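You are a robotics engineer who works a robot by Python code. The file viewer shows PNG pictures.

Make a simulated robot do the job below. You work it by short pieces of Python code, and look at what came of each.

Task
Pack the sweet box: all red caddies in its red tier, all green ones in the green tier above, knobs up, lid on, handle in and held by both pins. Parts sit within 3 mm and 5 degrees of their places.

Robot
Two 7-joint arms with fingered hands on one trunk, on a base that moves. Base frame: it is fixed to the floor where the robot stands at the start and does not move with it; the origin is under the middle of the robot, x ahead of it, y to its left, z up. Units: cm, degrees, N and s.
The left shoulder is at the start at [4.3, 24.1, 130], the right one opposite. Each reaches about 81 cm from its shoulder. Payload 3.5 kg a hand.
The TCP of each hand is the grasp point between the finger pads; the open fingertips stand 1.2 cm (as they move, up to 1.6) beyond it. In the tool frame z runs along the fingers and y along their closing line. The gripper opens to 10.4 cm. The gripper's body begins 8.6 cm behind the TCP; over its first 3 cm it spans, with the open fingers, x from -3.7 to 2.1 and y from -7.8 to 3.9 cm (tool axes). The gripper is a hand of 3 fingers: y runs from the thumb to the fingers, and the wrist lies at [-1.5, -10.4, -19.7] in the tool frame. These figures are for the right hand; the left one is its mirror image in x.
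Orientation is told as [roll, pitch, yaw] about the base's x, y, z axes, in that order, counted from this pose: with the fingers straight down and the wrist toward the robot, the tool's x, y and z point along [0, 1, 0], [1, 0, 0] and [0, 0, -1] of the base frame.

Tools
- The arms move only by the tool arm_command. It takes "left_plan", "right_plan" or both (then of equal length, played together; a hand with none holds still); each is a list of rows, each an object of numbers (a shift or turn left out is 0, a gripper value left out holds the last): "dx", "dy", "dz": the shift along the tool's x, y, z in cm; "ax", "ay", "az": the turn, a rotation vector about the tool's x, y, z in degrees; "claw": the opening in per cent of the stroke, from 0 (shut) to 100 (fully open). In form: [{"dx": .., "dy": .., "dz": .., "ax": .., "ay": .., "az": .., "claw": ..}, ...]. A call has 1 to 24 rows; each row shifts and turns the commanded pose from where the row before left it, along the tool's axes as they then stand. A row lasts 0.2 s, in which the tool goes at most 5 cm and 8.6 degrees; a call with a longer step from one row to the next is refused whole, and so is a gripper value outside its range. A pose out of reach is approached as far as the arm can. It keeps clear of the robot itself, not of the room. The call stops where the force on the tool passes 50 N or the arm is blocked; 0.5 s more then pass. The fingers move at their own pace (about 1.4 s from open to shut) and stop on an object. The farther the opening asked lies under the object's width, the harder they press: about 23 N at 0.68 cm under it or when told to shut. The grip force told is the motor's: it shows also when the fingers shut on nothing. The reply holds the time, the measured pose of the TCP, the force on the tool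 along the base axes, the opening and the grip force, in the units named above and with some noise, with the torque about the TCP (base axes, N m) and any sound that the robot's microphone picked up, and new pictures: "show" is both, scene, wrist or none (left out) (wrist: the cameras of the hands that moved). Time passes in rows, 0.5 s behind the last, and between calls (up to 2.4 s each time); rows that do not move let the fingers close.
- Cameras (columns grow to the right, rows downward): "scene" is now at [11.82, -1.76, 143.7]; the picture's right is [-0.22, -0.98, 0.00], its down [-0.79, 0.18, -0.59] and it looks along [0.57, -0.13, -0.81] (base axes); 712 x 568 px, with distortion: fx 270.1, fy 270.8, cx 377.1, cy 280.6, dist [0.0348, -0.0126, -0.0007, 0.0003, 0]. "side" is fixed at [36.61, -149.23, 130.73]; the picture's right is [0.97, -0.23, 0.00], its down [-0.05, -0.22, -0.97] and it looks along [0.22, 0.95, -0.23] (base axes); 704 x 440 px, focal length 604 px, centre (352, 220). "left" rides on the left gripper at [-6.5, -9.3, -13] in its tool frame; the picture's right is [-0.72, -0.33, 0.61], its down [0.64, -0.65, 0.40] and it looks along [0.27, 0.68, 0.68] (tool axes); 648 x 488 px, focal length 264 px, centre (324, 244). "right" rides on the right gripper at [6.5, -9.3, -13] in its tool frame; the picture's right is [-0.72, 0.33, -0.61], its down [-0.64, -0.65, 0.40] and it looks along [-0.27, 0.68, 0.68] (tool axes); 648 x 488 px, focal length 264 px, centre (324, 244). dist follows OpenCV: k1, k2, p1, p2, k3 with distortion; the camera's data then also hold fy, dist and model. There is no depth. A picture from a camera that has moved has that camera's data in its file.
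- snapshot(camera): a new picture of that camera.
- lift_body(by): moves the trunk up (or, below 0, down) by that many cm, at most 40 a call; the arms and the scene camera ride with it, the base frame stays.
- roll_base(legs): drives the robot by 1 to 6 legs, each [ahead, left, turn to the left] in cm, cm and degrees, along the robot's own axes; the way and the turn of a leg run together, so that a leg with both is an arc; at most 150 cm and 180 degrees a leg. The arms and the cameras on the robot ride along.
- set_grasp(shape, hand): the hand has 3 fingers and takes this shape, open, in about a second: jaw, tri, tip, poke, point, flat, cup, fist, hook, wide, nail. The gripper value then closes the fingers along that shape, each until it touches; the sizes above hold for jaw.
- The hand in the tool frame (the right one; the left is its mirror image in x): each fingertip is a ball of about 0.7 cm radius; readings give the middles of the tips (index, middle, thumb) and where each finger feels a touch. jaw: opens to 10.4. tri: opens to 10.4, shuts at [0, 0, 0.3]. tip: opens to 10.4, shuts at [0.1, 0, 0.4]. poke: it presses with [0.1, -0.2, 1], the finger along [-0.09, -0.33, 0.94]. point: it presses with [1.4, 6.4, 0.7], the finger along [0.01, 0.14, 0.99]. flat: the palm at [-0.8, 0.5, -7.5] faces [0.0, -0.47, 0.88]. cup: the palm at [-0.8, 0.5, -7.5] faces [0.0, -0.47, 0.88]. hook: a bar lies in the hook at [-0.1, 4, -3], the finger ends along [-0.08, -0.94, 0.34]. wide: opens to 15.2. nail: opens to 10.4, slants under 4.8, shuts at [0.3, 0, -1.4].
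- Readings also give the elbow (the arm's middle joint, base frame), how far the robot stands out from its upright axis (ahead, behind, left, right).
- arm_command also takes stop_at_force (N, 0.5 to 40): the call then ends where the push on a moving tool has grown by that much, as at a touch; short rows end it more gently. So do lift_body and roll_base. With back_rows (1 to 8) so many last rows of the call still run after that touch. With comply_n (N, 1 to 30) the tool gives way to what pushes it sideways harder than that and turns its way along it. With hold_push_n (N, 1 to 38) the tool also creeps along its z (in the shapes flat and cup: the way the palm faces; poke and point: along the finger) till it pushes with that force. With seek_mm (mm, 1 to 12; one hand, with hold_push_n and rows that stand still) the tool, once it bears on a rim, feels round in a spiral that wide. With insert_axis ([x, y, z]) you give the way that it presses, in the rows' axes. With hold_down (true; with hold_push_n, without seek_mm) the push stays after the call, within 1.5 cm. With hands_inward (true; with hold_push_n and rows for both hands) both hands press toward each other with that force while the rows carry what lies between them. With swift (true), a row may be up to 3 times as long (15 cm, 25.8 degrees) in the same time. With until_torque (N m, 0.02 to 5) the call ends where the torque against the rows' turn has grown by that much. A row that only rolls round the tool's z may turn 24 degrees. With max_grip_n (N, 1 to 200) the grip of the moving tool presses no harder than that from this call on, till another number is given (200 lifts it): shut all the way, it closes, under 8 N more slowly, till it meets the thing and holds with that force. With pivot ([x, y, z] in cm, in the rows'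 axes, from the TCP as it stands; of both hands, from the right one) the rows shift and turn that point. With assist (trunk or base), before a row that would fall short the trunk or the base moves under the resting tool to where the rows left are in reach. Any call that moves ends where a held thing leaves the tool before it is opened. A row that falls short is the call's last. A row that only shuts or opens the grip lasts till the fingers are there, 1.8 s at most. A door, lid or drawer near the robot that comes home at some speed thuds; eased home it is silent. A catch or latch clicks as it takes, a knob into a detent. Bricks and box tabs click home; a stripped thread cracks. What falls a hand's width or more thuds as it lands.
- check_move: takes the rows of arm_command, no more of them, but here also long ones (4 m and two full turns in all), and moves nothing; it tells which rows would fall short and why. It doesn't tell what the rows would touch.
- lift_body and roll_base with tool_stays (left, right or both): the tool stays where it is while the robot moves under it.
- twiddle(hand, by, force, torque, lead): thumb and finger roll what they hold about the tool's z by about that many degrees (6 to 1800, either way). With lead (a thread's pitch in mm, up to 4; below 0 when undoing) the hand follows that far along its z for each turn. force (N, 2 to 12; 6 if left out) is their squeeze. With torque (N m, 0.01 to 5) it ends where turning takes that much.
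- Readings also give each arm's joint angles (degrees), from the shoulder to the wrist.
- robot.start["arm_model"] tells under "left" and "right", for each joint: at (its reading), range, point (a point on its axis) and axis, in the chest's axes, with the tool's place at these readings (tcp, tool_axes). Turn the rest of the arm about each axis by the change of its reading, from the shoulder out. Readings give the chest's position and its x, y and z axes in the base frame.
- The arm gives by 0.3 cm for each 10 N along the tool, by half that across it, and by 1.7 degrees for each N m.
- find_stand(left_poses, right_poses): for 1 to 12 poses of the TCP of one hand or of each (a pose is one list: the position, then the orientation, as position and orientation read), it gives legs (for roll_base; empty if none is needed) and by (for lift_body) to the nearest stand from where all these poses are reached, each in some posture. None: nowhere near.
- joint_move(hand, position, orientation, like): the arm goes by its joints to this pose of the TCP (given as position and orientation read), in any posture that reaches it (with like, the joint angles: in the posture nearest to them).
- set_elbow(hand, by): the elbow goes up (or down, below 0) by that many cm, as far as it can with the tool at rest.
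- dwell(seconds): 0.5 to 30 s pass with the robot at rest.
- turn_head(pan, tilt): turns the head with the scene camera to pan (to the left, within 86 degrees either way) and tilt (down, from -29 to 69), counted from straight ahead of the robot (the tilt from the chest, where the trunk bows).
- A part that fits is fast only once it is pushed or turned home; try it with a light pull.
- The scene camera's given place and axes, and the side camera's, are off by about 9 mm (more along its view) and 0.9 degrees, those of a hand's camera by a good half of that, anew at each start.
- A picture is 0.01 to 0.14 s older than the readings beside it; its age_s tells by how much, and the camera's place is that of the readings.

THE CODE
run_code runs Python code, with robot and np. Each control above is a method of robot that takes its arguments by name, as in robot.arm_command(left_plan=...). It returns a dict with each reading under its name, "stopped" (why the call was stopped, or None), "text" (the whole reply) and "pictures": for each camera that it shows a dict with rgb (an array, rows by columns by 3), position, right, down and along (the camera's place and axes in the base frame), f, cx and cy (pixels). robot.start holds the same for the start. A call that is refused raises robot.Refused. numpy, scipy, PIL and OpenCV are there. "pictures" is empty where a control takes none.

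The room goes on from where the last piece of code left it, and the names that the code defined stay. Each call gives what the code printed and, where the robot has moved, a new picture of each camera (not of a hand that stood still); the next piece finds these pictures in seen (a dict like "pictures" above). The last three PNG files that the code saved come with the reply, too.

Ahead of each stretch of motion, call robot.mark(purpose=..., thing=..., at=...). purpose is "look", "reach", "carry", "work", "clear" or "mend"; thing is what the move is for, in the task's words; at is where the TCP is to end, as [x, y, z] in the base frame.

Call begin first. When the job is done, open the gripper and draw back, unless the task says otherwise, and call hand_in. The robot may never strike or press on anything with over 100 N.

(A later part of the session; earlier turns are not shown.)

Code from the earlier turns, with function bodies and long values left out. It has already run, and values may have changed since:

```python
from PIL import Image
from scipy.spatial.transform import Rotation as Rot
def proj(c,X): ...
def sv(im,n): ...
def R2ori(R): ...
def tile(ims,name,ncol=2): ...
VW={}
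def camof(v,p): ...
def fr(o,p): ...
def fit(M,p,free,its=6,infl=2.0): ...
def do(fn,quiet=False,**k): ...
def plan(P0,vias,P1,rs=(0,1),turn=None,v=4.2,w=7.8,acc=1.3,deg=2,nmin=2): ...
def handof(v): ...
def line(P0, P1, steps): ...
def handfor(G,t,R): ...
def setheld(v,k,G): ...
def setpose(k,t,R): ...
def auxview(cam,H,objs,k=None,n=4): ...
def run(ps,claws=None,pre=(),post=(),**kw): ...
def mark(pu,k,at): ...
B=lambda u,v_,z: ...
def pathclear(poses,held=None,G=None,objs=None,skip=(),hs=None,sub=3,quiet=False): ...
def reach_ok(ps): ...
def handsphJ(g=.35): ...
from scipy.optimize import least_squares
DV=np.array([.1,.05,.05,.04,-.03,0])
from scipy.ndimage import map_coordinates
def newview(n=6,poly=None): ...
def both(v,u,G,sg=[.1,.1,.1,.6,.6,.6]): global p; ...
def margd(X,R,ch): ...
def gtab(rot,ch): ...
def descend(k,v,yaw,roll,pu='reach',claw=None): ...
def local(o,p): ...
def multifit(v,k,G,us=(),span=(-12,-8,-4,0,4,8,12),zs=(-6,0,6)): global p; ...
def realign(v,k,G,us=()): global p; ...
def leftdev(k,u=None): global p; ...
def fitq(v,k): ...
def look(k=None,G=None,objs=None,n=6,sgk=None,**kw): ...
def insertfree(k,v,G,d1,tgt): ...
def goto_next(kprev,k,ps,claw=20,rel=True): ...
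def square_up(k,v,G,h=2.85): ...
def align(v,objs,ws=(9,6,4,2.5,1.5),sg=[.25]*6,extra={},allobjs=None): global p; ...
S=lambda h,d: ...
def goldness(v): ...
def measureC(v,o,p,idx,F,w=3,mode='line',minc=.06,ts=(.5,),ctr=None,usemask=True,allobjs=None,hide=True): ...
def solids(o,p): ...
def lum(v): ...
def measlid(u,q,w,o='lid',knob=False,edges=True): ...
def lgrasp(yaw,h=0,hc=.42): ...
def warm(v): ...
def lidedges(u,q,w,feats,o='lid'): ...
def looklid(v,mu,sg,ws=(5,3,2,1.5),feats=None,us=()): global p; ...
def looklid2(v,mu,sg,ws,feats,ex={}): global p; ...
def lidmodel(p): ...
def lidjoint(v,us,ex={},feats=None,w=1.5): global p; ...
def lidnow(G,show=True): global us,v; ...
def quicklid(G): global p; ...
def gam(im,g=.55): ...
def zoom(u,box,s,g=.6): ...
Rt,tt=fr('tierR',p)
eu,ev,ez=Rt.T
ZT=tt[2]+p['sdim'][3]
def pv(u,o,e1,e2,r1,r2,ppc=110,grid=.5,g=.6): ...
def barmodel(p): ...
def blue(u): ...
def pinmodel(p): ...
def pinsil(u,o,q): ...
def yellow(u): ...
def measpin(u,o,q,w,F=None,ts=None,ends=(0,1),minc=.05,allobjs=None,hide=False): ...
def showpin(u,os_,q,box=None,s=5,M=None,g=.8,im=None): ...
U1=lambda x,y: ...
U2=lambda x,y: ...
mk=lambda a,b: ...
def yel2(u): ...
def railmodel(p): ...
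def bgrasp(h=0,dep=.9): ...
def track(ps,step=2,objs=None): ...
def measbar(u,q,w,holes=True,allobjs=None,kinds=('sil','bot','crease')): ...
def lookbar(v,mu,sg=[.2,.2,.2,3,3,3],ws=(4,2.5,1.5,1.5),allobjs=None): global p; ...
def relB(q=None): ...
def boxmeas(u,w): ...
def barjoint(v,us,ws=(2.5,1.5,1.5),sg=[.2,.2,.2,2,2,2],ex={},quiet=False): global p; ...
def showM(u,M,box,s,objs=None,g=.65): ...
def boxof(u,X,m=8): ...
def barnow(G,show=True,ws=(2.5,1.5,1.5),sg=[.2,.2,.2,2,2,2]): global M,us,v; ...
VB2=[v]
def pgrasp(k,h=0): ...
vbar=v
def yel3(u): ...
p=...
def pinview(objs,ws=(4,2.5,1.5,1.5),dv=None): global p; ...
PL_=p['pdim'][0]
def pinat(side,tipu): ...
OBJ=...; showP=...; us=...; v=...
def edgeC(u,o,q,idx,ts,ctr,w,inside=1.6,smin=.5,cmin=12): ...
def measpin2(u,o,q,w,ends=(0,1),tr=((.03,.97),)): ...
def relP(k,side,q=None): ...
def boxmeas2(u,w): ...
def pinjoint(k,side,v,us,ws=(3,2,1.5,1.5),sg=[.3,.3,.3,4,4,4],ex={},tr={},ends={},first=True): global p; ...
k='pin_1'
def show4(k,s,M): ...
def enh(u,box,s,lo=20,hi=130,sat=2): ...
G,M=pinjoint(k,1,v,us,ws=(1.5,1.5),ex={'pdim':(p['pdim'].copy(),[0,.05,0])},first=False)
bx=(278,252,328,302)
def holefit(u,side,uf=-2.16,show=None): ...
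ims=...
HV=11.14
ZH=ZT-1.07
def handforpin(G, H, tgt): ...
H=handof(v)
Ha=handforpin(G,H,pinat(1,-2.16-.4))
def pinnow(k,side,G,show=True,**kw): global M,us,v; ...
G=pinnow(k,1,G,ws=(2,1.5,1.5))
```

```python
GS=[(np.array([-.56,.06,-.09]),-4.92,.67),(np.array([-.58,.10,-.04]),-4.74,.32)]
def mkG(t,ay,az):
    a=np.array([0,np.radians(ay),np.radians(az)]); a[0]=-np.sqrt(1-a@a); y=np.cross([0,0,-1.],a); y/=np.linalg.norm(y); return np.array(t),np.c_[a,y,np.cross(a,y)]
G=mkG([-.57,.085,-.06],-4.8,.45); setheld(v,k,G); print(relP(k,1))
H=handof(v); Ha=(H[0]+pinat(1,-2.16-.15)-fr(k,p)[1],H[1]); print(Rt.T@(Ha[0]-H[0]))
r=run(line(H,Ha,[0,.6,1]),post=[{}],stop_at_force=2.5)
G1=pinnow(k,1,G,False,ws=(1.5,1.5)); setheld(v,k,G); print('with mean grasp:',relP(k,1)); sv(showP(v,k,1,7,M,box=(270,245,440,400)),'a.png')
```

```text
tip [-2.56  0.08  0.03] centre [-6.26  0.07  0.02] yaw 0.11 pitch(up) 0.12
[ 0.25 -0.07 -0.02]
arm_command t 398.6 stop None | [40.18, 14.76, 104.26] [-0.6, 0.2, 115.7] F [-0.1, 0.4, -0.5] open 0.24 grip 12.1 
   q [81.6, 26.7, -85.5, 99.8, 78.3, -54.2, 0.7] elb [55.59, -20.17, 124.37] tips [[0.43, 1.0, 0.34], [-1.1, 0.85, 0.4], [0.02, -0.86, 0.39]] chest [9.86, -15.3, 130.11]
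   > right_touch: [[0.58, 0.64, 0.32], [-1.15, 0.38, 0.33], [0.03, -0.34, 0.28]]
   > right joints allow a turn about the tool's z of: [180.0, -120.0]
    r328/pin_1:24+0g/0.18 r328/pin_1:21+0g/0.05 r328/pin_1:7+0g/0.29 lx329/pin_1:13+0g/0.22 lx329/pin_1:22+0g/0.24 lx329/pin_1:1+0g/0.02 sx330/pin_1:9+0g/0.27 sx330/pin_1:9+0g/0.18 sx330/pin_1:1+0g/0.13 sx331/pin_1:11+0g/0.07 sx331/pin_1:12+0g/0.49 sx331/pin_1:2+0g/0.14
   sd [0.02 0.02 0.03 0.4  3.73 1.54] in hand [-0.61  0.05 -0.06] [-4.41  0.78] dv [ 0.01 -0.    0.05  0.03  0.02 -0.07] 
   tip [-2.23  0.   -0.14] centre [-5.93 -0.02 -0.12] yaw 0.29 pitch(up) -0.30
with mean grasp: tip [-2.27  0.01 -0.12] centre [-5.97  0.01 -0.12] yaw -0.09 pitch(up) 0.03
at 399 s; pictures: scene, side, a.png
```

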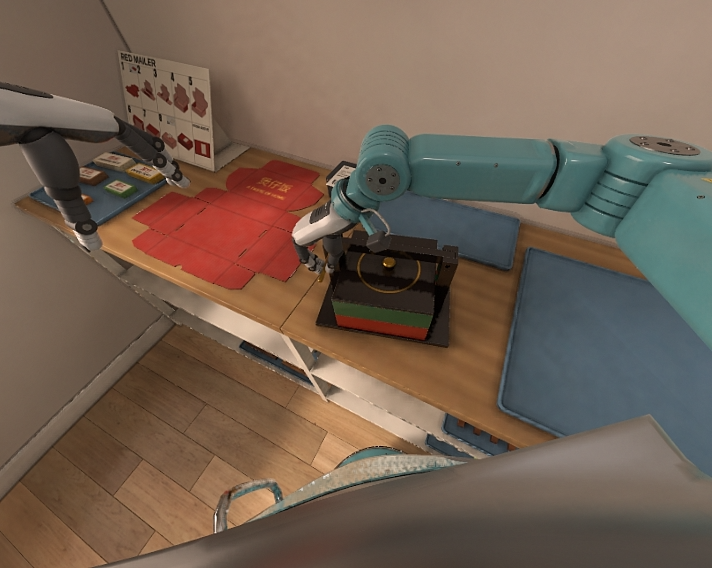

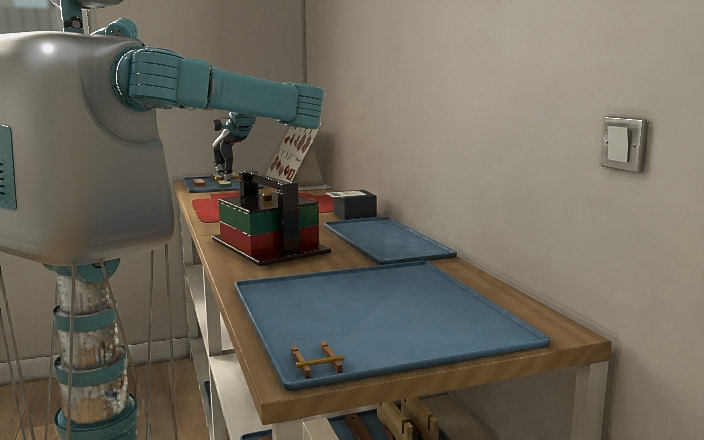

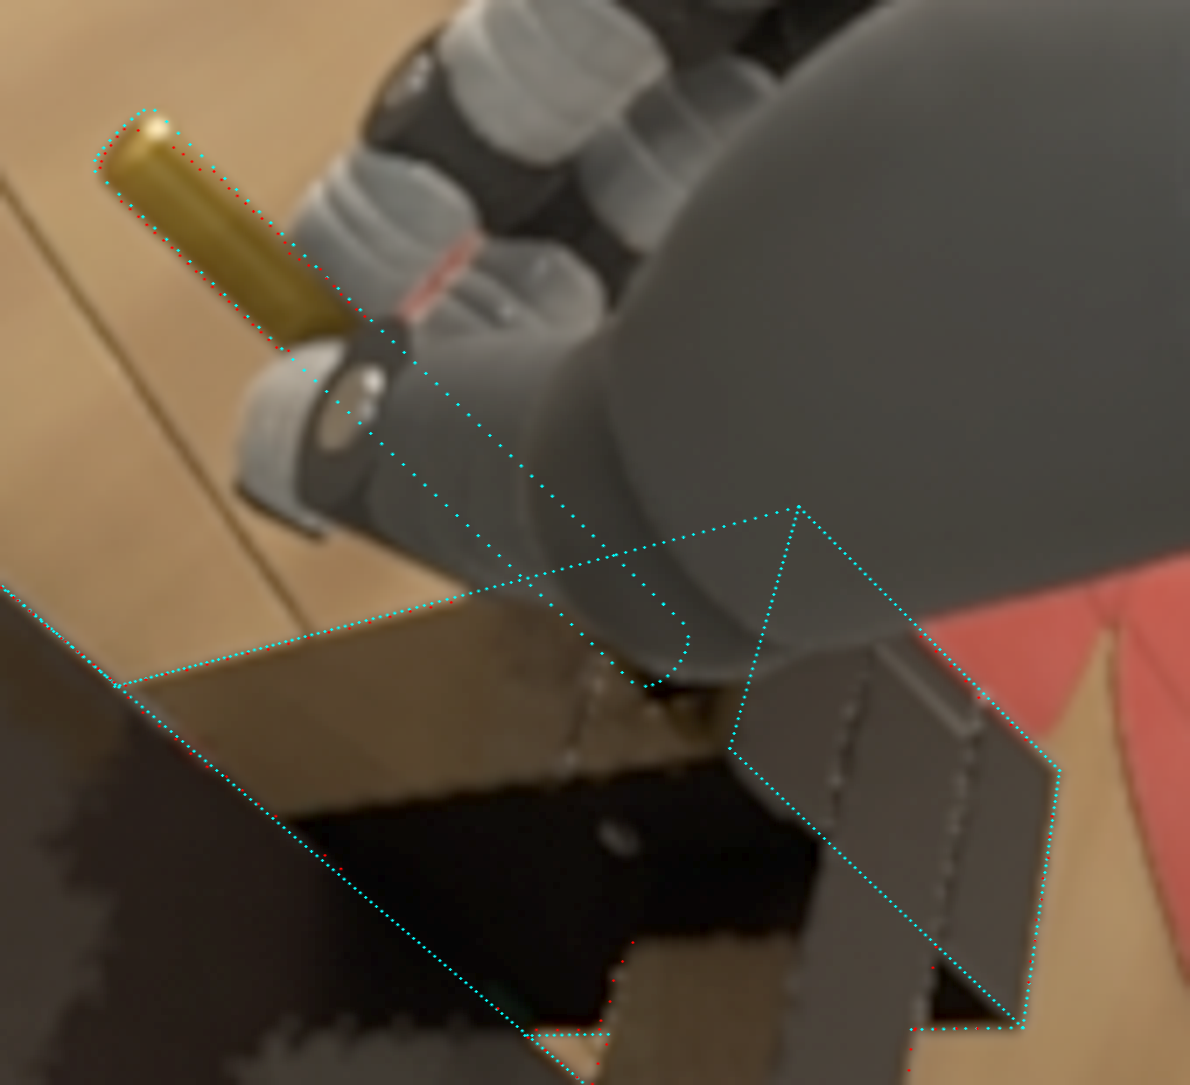

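```python
G=G1; setheld(v,k,G); H=handof(v); H1=(H[0]+[0,0,.12],H[1]); H2=(H1[0]+eu*.6,H[1])
mark('work','first pin',handfor(G,pinat(1,.2),Rt)[0])
r=run([H,H1,H1]+line(H1,H2,[.15,.3,.5,.75,1]),post=[{},{}],stop_at_force=2)
G=pinnow(k,1,G,False,ws=(2,1.5,1.5)); sv(showP(v,k,1,7,M,box=(270,245,440,400)),'a.png')
```

```text
arm_command t 400.7 stop None | [40.65, 14.93, 104.46] [-0.6, 0.2, 115.7] F [0.38, 0.12, -0.24] open 0.24 grip 12.2 
   q [81.7, 26.7, -85.1, 98.7, 79.2, -54.4, -0.7] elb [55.79, -20.13, 124.31] tips [[0.43, 1.0, 0.34], [-1.1, 0.85, 0.4], [0.02, -0.86, 0.39]] chest [9.86, -15.3, 130.11]
   > right_touch: [[0.56, 0.49, 0.33], [-1.09, 0.39, 0.36], [0.08, -0.29, 0.21]]
   > right joints allow a turn about the tool's z of: [190.0, -110.0]
    r332/pin_1:23+0g/0.11 r332/pin_1:23+0g/0.09 r332/pin_1:7+0g/0.17 lx333/pin_1:14+0g/0.53 lx333/pin_1:22+0g/0.23 lx333/pin_1:3+0g/0.05 sx334/pin_1:10+0g/0.44 sx334/pin_1:9+0g/0.24 sx334/pin_1:2+0g/0.22 sx335/pin_1:11+0g/0.28 sx335/pin_1:12+0g/0.62 sx335/pin_1:3+0g/1.19
   sd [0.02 0.02 0.03 0.36 3.74 1.49] in hand [-0.6   0.04 -0.04] [-5.04  1.04] dv [ 0.02  0.07  0.09  0.06 -0.03 -0.01] 
   tip [-1.73 -0.01  0.02] centre [-5.44  0.    0.05] yaw -0.24 pitch(up) -0.45
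at 401 s; pictures: scene, right, side, a.png
```

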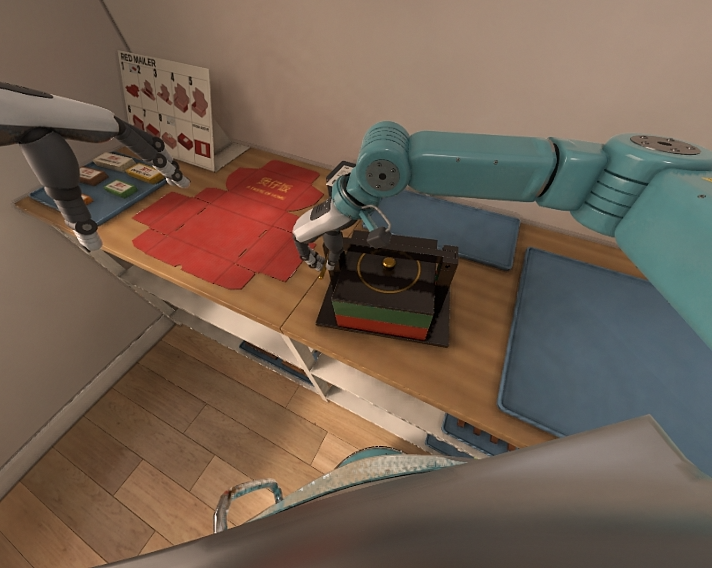

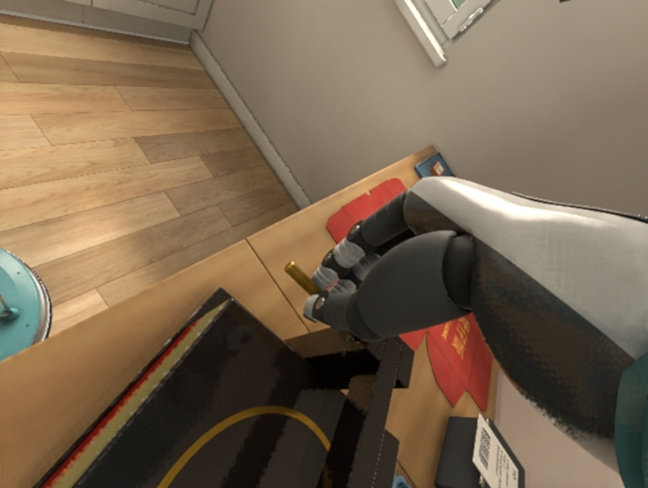

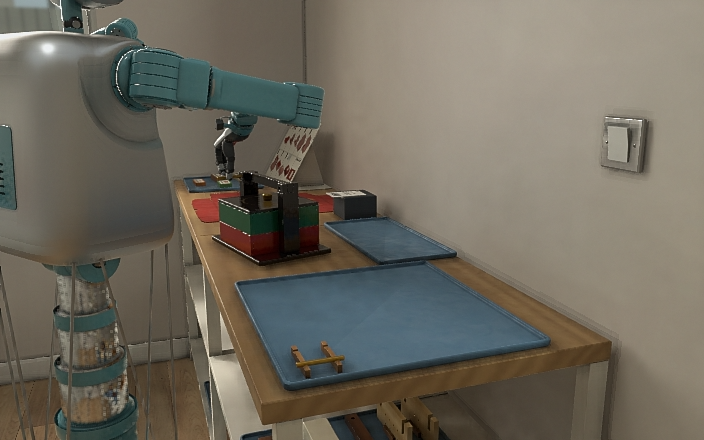

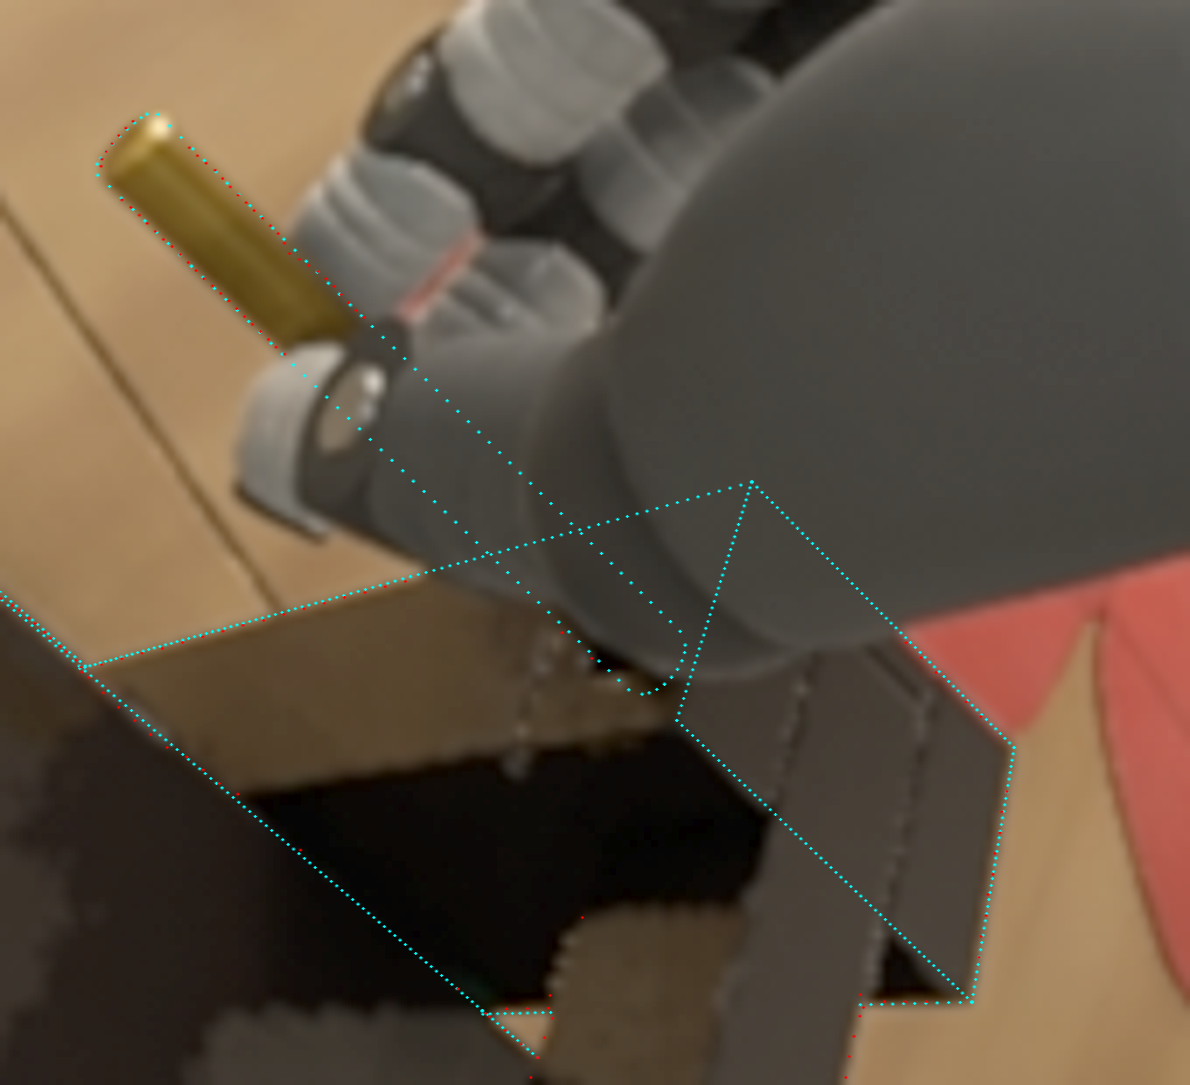

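```python
H=handof(v); H2=(H[0]+eu*1.75,H[1])
r=run(line(H,H2,np.array([0,.3,.65,.85,1.0,1.15,1.4,1.75])/1.75),post=[{},{}],stop_at_force=2.5)
G=pinnow(k,1,G,True,ws=(2,1.5,1.5))
```

```text
arm_command t 402.7 stop None | [42.35, 15.55, 104.45] [-0.6, 0.2, 115.7] F [-0.31, -0.2, -0.5] open 0.18 grip 12.4 
   q [81.6, 26.5, -84.3, 95.0, 81.8, -54.6, -5.2] elb [55.4, -19.98, 124.74] tips [[0.43, 1.0, 0.34], [-1.1, 0.85, 0.4], [0.01, -0.77, 0.43]] chest [9.86, -15.29, 130.11]
   > right_touch: [[0.62, 0.47, 0.28], [-1.04, 0.36, 0.46], [0.03, -0.34, 0.35]]
   > right joints allow a turn about the tool's z of: [190.0, -90.0]
    r336/pin_1:24+0g/0.20 r336/pin_1:21+0g/0.11 r336/pin_1:7+0g/0.21 lx337/pin_1:12+0g/0.35 lx337/pin_1:22+0g/0.24 lx337/pin_1:3+0g/1.02 sx338/pin_1:5+0g/0.08 sx338/pin_1:9+0g/0.62 sx338/pin_1:2+0g/0.68 sx339/pin_1:5+0g/0.33 sx339/pin_1:3+0g/0.69 sx339/pin_1:2+0g/1.02
   sd [0.02 0.02 0.03 0.41 3.72 1.59] in hand [-0.61  0.06 -0.  ] [-4.17  1.18] dv [-0.05  0.04  0.02  0.1  -0.11 -0.03] 
   tip [0.02 0.   0.02] centre [-3.69 -0.04  0.06] yaw 0.64 pitch(up) -0.68
at 403 s; pictures: scene, right, side, a.png, b.png, c.png
```

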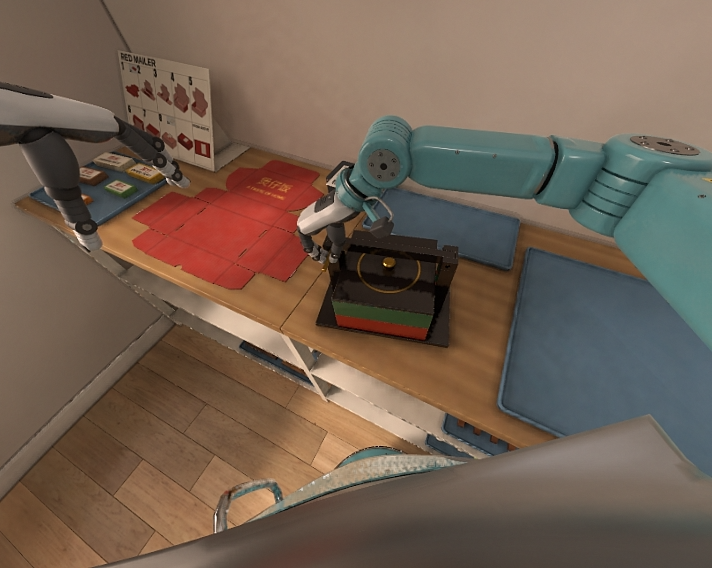

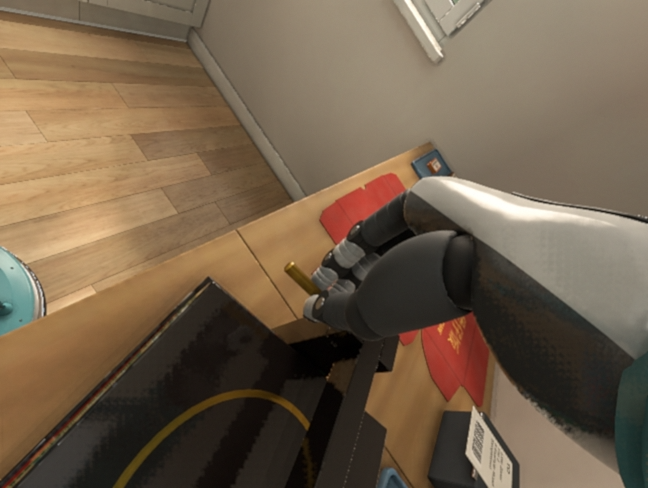

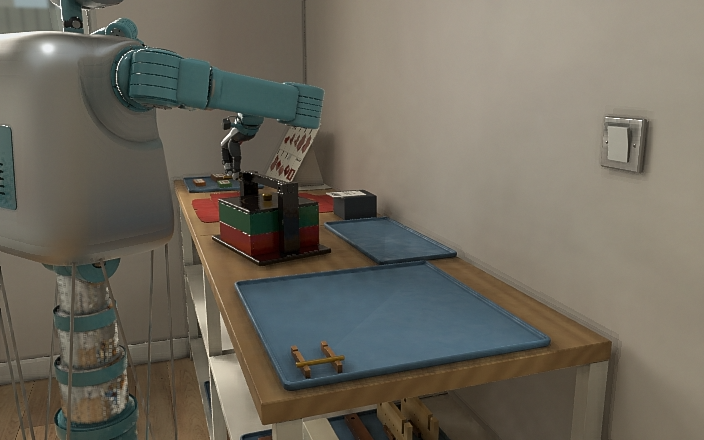

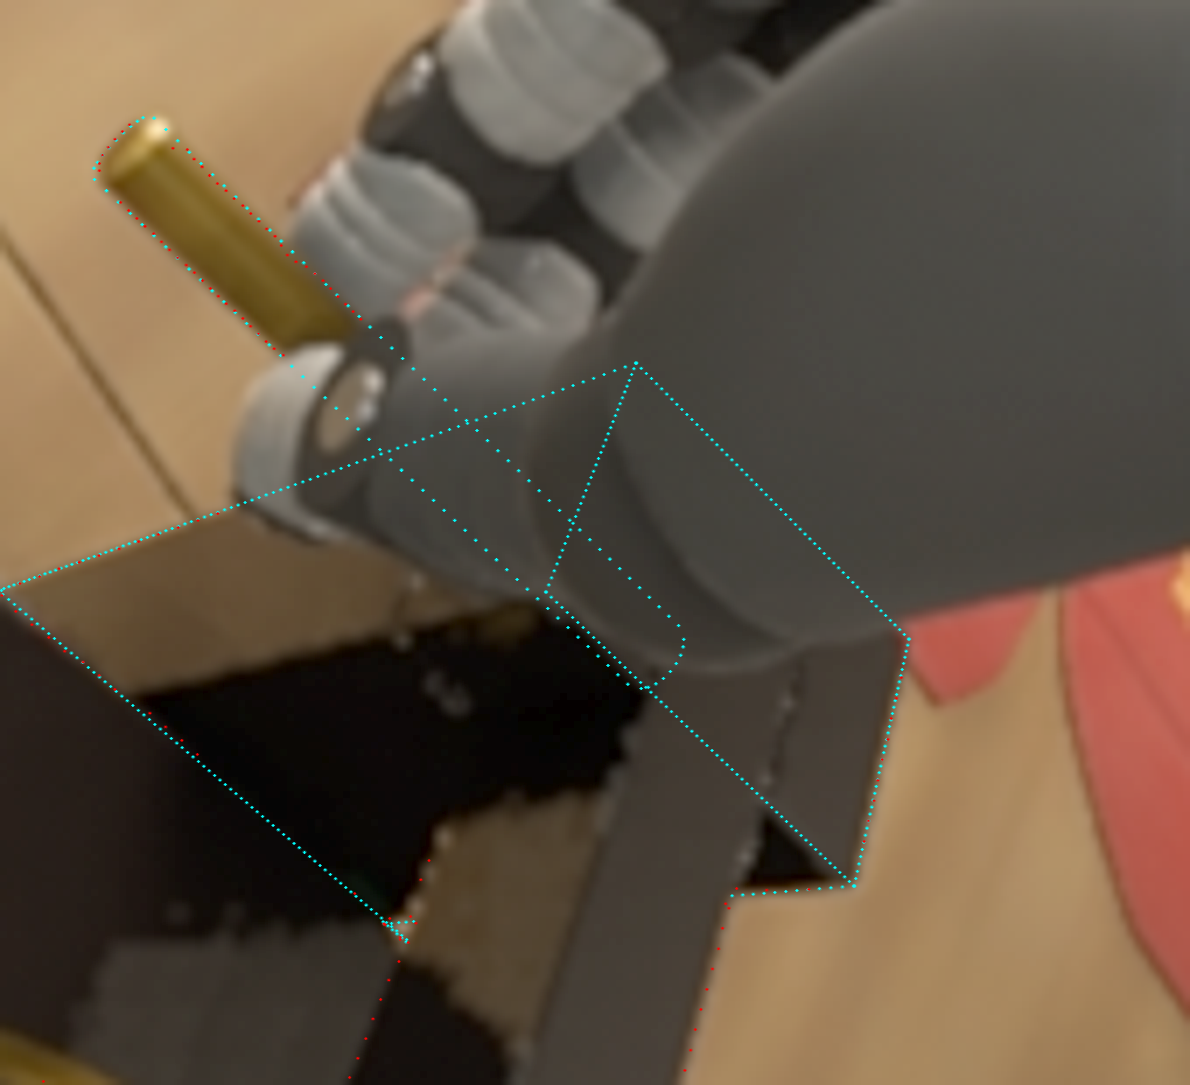

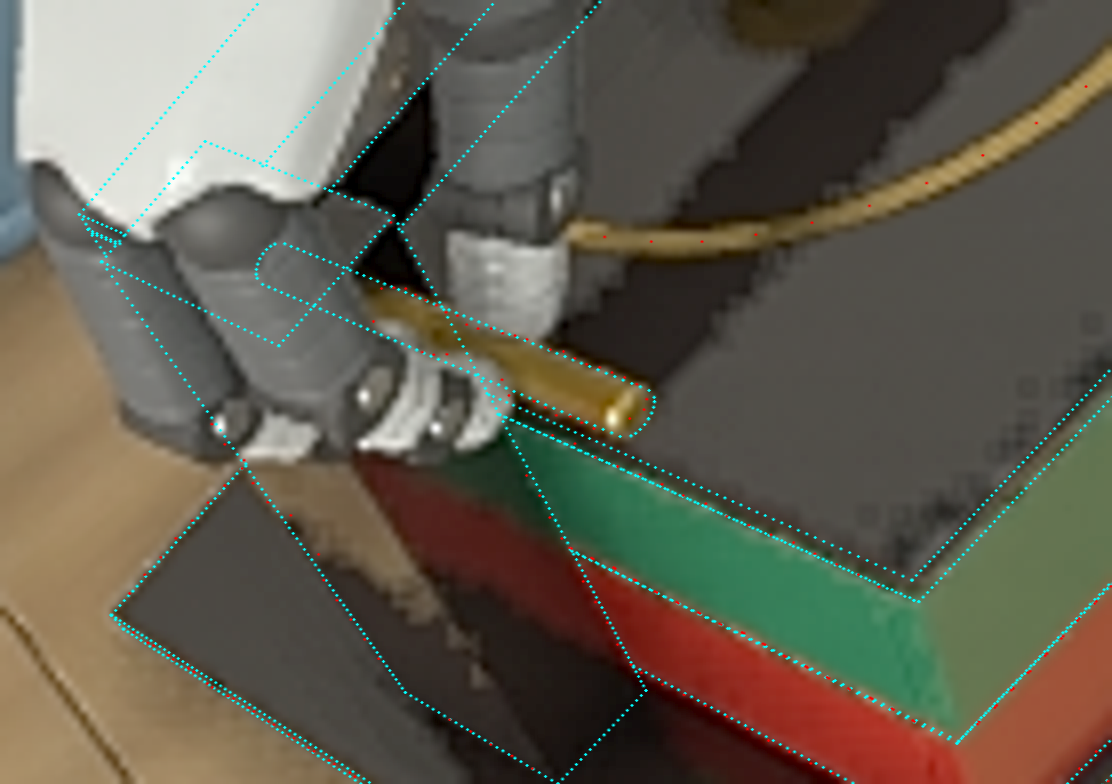

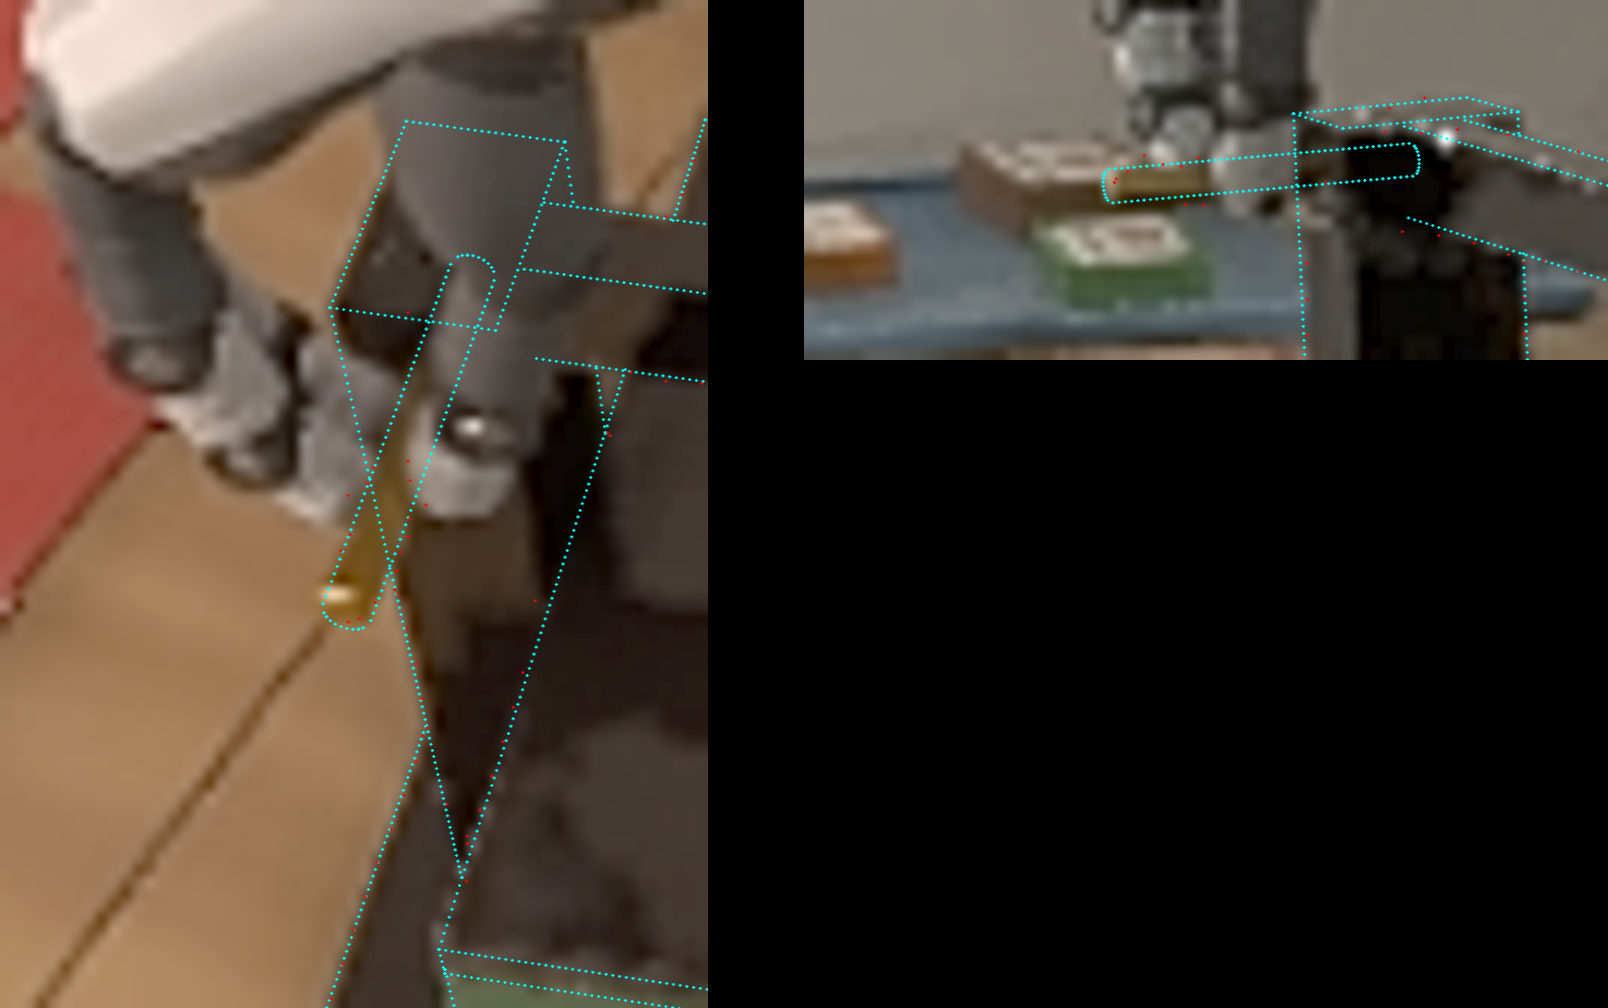

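```python
H=handof(v); mark('clear','first pin',H[0]); r=do('arm_command',quiet=True,right_plan=[{'claw':16}]); print(r['stopped'],r['right_opening'],r['right_fingertips'])
MT=np.array([-1.12,1.65,-.04])   # middle tip, camera-derived hand frame, at claw 18
def behind(side,tailu,gap,dz=0,R=None):
    return B(tailu-.7-gap,side*HV,ZH+dz)-R@MT,R
Hb=behind(1,-7.39,.5,-.35,H[1]); d=Rt.T@(Hb[0]-H[0]); print(d)
ps=plan(H,[H[0]+eu*(d[0]+.3),H[0]+eu*(d[0]-.5)+ev*d[1]*.5],Hb,v=2.0,acc=.7); print(np.round([Rt.T@(x[0]-H[0]) for x in ps],2))
HS=handsphJ(.93); cl=pathclear(ps,objs=['pin_1']); pathclear(ps,objs=OBJ[:5]); ok=reach_ok(ps)
if ok and cl.min()>.1 and r['right_opening']>1.4:
    mark('reach','first pin',Hb[0]); r=run(ps,[19]*(len(ps)-1))
    v=newview(10); H=handof(v); us=[auxview(c,H,OBJ,k,n=10) for c in ('left','scene','side')]
    for w in (3,2,1.5):
        M=boxmeas2(v,w); p,SD=fit(M,p,{'v_'+v:(DV,[.15]*6)})
    show4(k,1,None)
```

```text
None 1.79 [[0.61, 1.6, 0.39], [-1.14, 1.5, 0.4], [0.05, -1.67, 0.37]]
[-5.28 -1.58 -0.45]
[[ 0.    0.    0.  ]
 [-0.28 -0.    0.  ]
 [-1.12 -0.01  0.  ]
 [-2.52 -0.03  0.  ]
 [-4.28 -0.14 -0.  ]
 [-5.52 -0.61 -0.03]
 [-5.41 -1.36 -0.33]
 [-5.28 -1.58 -0.45]]
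  hand: 0.5 0.5 0.5 0.5 0.4 0.5 0.4 min pin_1
  hand: 0.3 0.5 1.3 2.5 4.1 3.8 3.7 min stand
arm_command t 405.8 stop None | [37.93, 12.21, 104.15] [-0.7, 0.2, 115.7] F [0.4, 0.3, -0.3] open 2.04 grip 0.1 
   q [81.1, 29.4, -86.6, 108.3, 73.4, -54.4, 8.0] elb [56.22, -21.8, 124.33] tips [[0.57, 1.73, 0.37], [-1.09, 1.68, 0.41], [-0.07, -1.8, 0.29]] chest [9.97, -15.39, 130.15]
   > right joints allow a turn about the tool's z of: [160.0, -170.0]
at 406 s; pictures: scene, right, side, a.png, b.png, c.png
```

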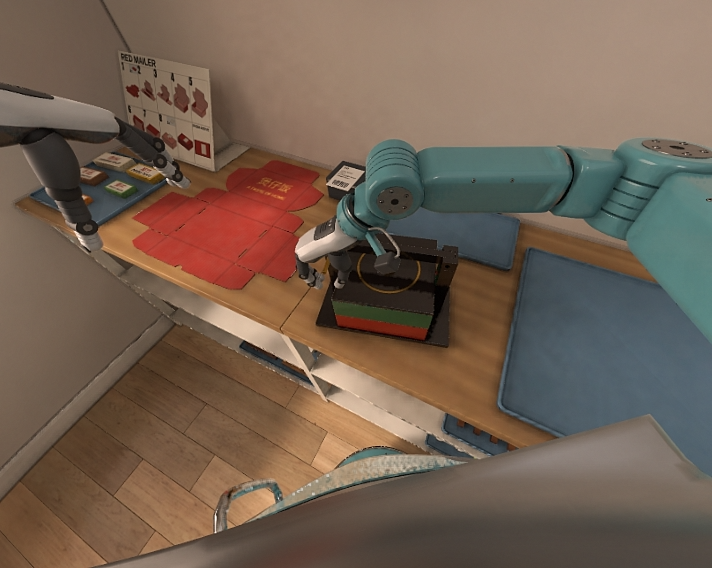

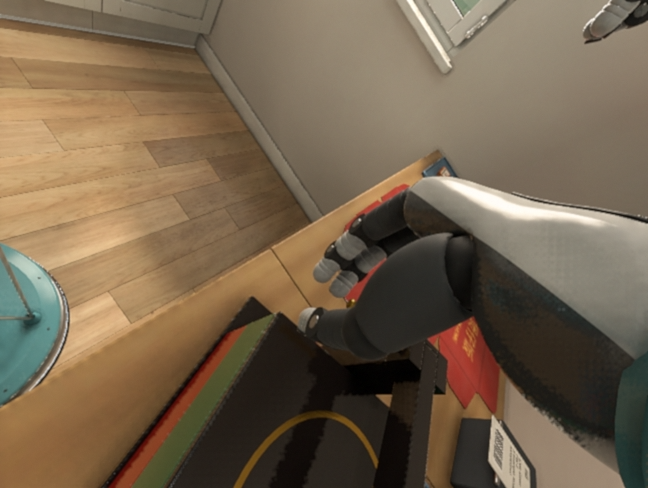

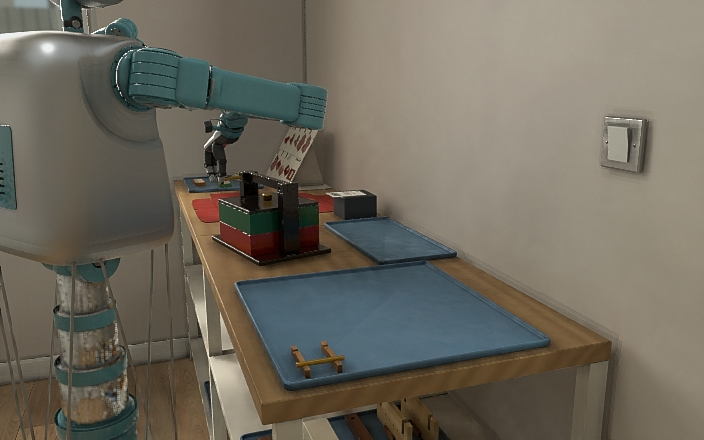

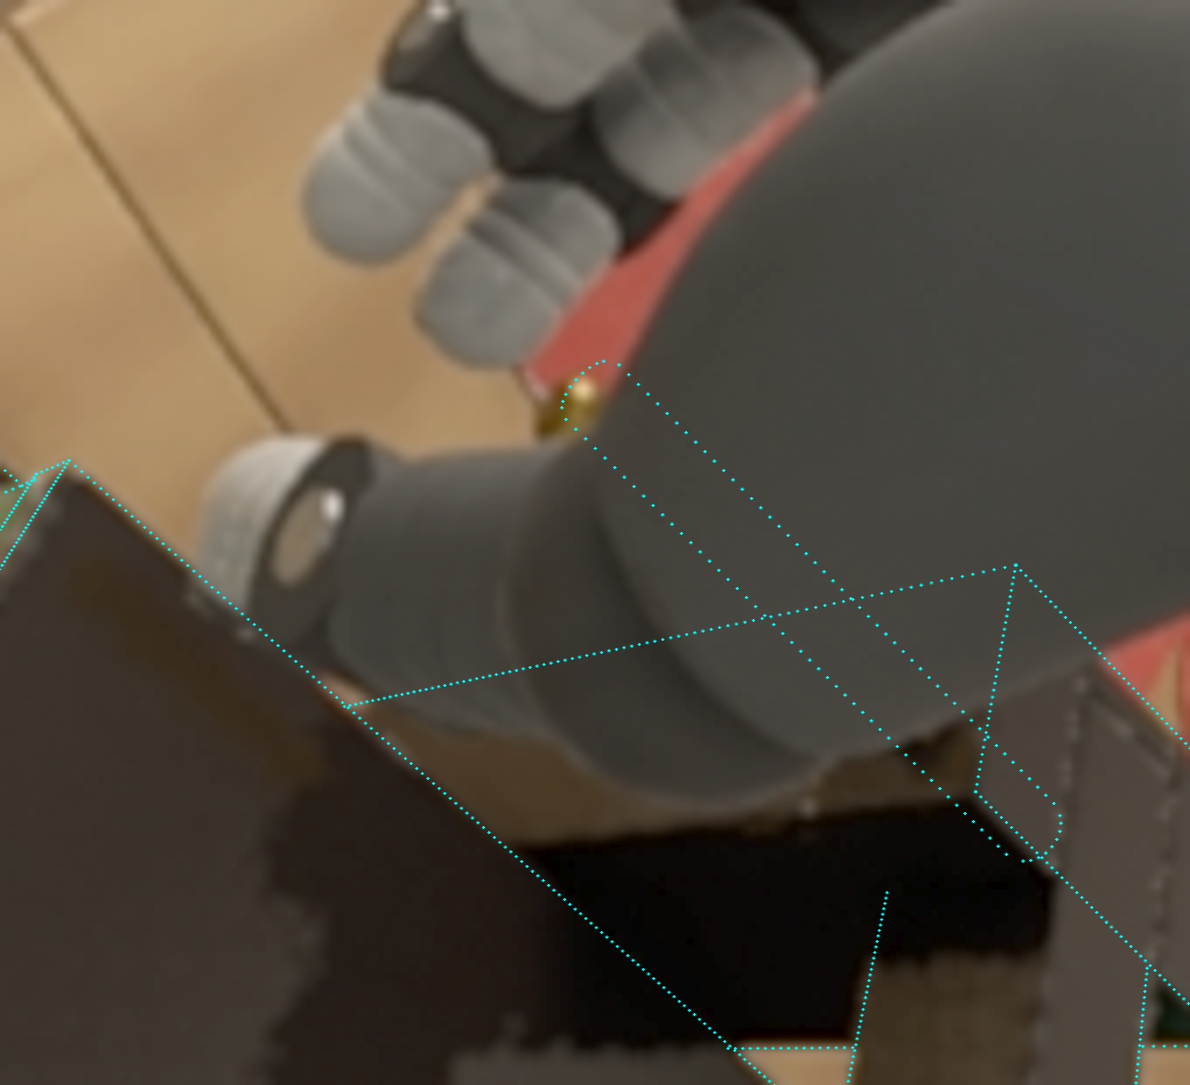

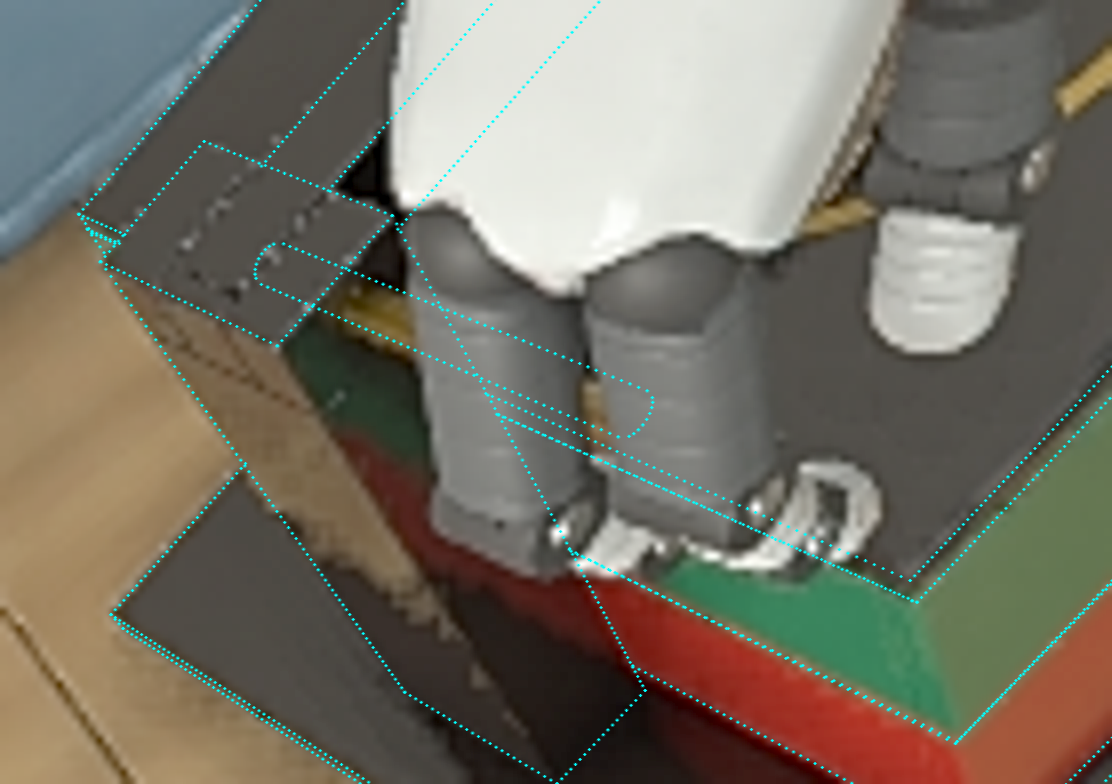

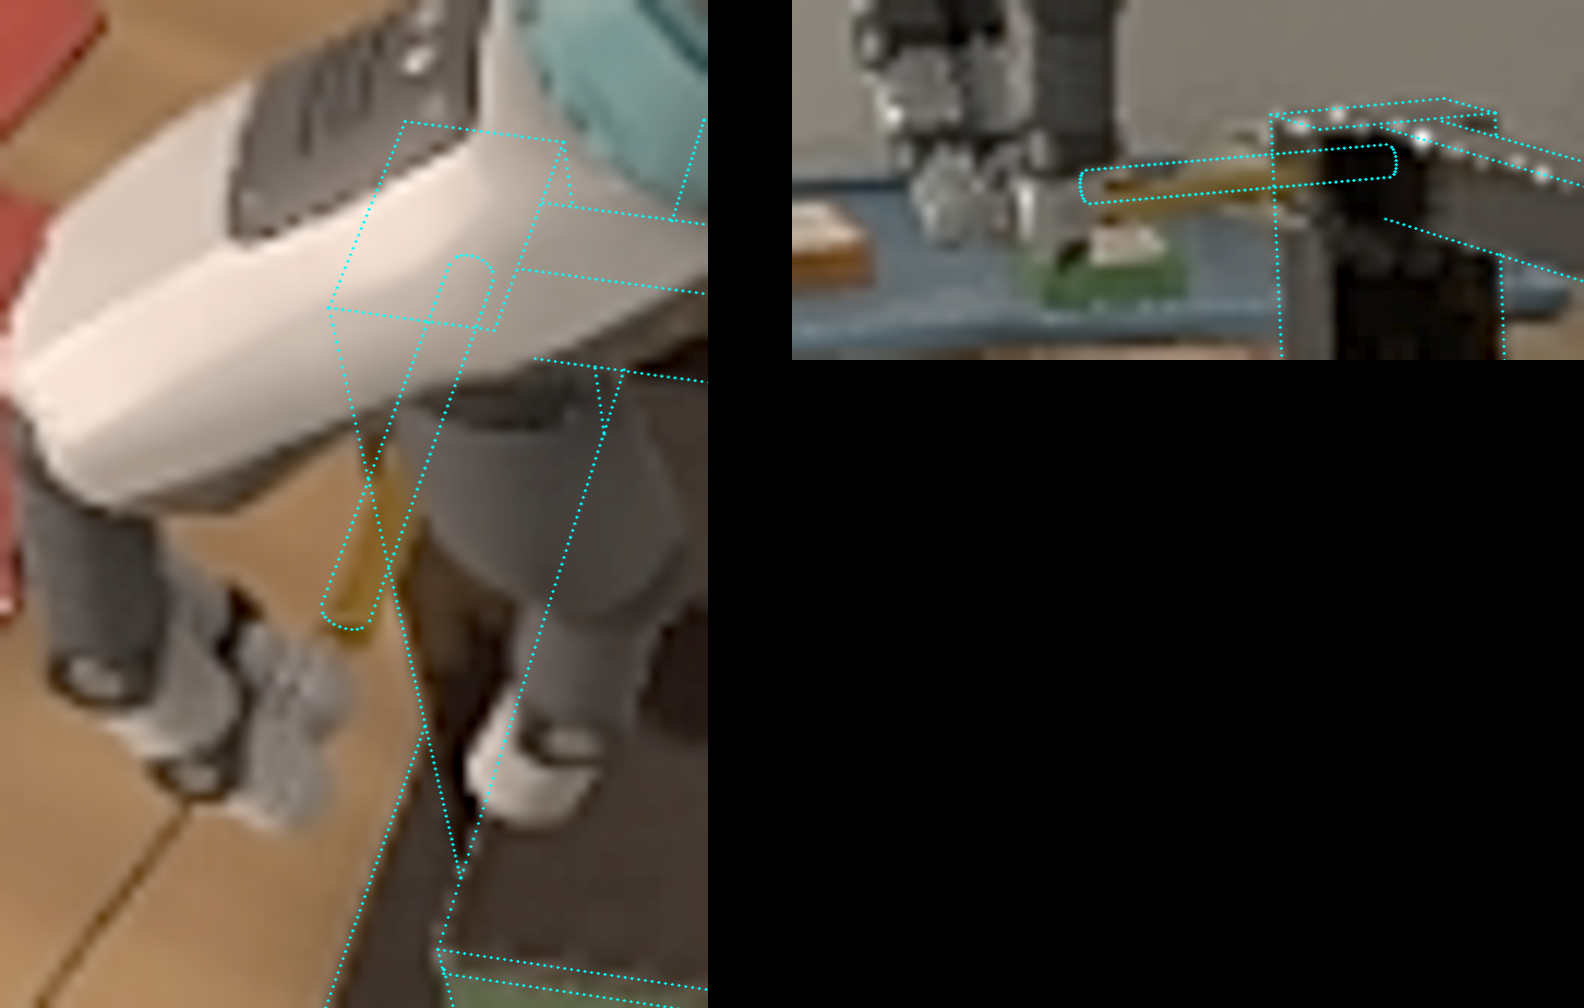

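```python
MT=np.array([-1.09,1.68,-.02]); tipB=lambda H,s:Rt.T@(H[0]+H[1]@MT-B(0,s*HV,ZH))
H=handof(v); e=tipB(H,1); print(e)
def pushpath(H,side,us_,dzs): return [H]+[(B(a,side*HV,ZH+z)-H[1]@MT,H[1]) for a,z in zip(us_,dzs)]
u0=-7.39-.7
uu=[u0-.15,u0+.2,u0+.5,u0+.72,u0+.9,u0+1.1,u0+1.5,u0+2,u0+2.5,u0+3,u0+3.35,u0+3.5]; zz=[-.36,-.33,-.24,-.16,-.12,-.1]+[-.08]*6
ps=pushpath(H,1,uu,zz); pathclear(ps,objs=OBJ[:5]); mark('work','first pin',ps[-1][0])
r=run(ps,post=[{}],stop_at_force=3)
v=newview(10); H=handof(v); us=[auxview(c,H,OBJ,k,n=10) for c in ('left','scene','side')]
for w in (3,2,1.5):
    M=boxmeas2(v,w); p,SD=fit(M,p,{'v_'+v:(DV,[.15]*6)})
H=handof(v); e=tipB(H,1); print(e)
setpose(k,B(e[0]+.7+PL_,HV,ZH-.08),Rt); print(relP(k,1)); show4(k,1,None)
```

```text
[-8.51  0.14 -0.38]
  hand: 3.7 3.7 3.7 3.8 3.8 3.6 3.2 2.8 2.3 1.8 1.5 1.4 min stand
arm_command t 408.6 stop None | [41.65, 13.33, 104.42] [-0.6, 0.2, 115.7] F [-0.5, -0.7, 0.0] open 2.04 grip 0.1 
   q [81.3, 30.0, -84.9, 101.1, 79.9, -54.2, -1.8] elb [56.3, -21.78, 124.59] tips [[0.57, 1.73, 0.37], [-1.09, 1.68, 0.41], [-0.07, -1.8, 0.29]] chest [9.97, -15.4, 130.15]
   > right joints allow a turn about the tool's z of: [180.0, -150.0]
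[-4.65 -0.11 -0.06]
tip [ 3.46 -0.   -0.08] centre [-0.25  0.   -0.08] yaw 0.00 pitch(up) 0.00
at 409 s; pictures: scene, right, side, a.png, b.png, c.png
```

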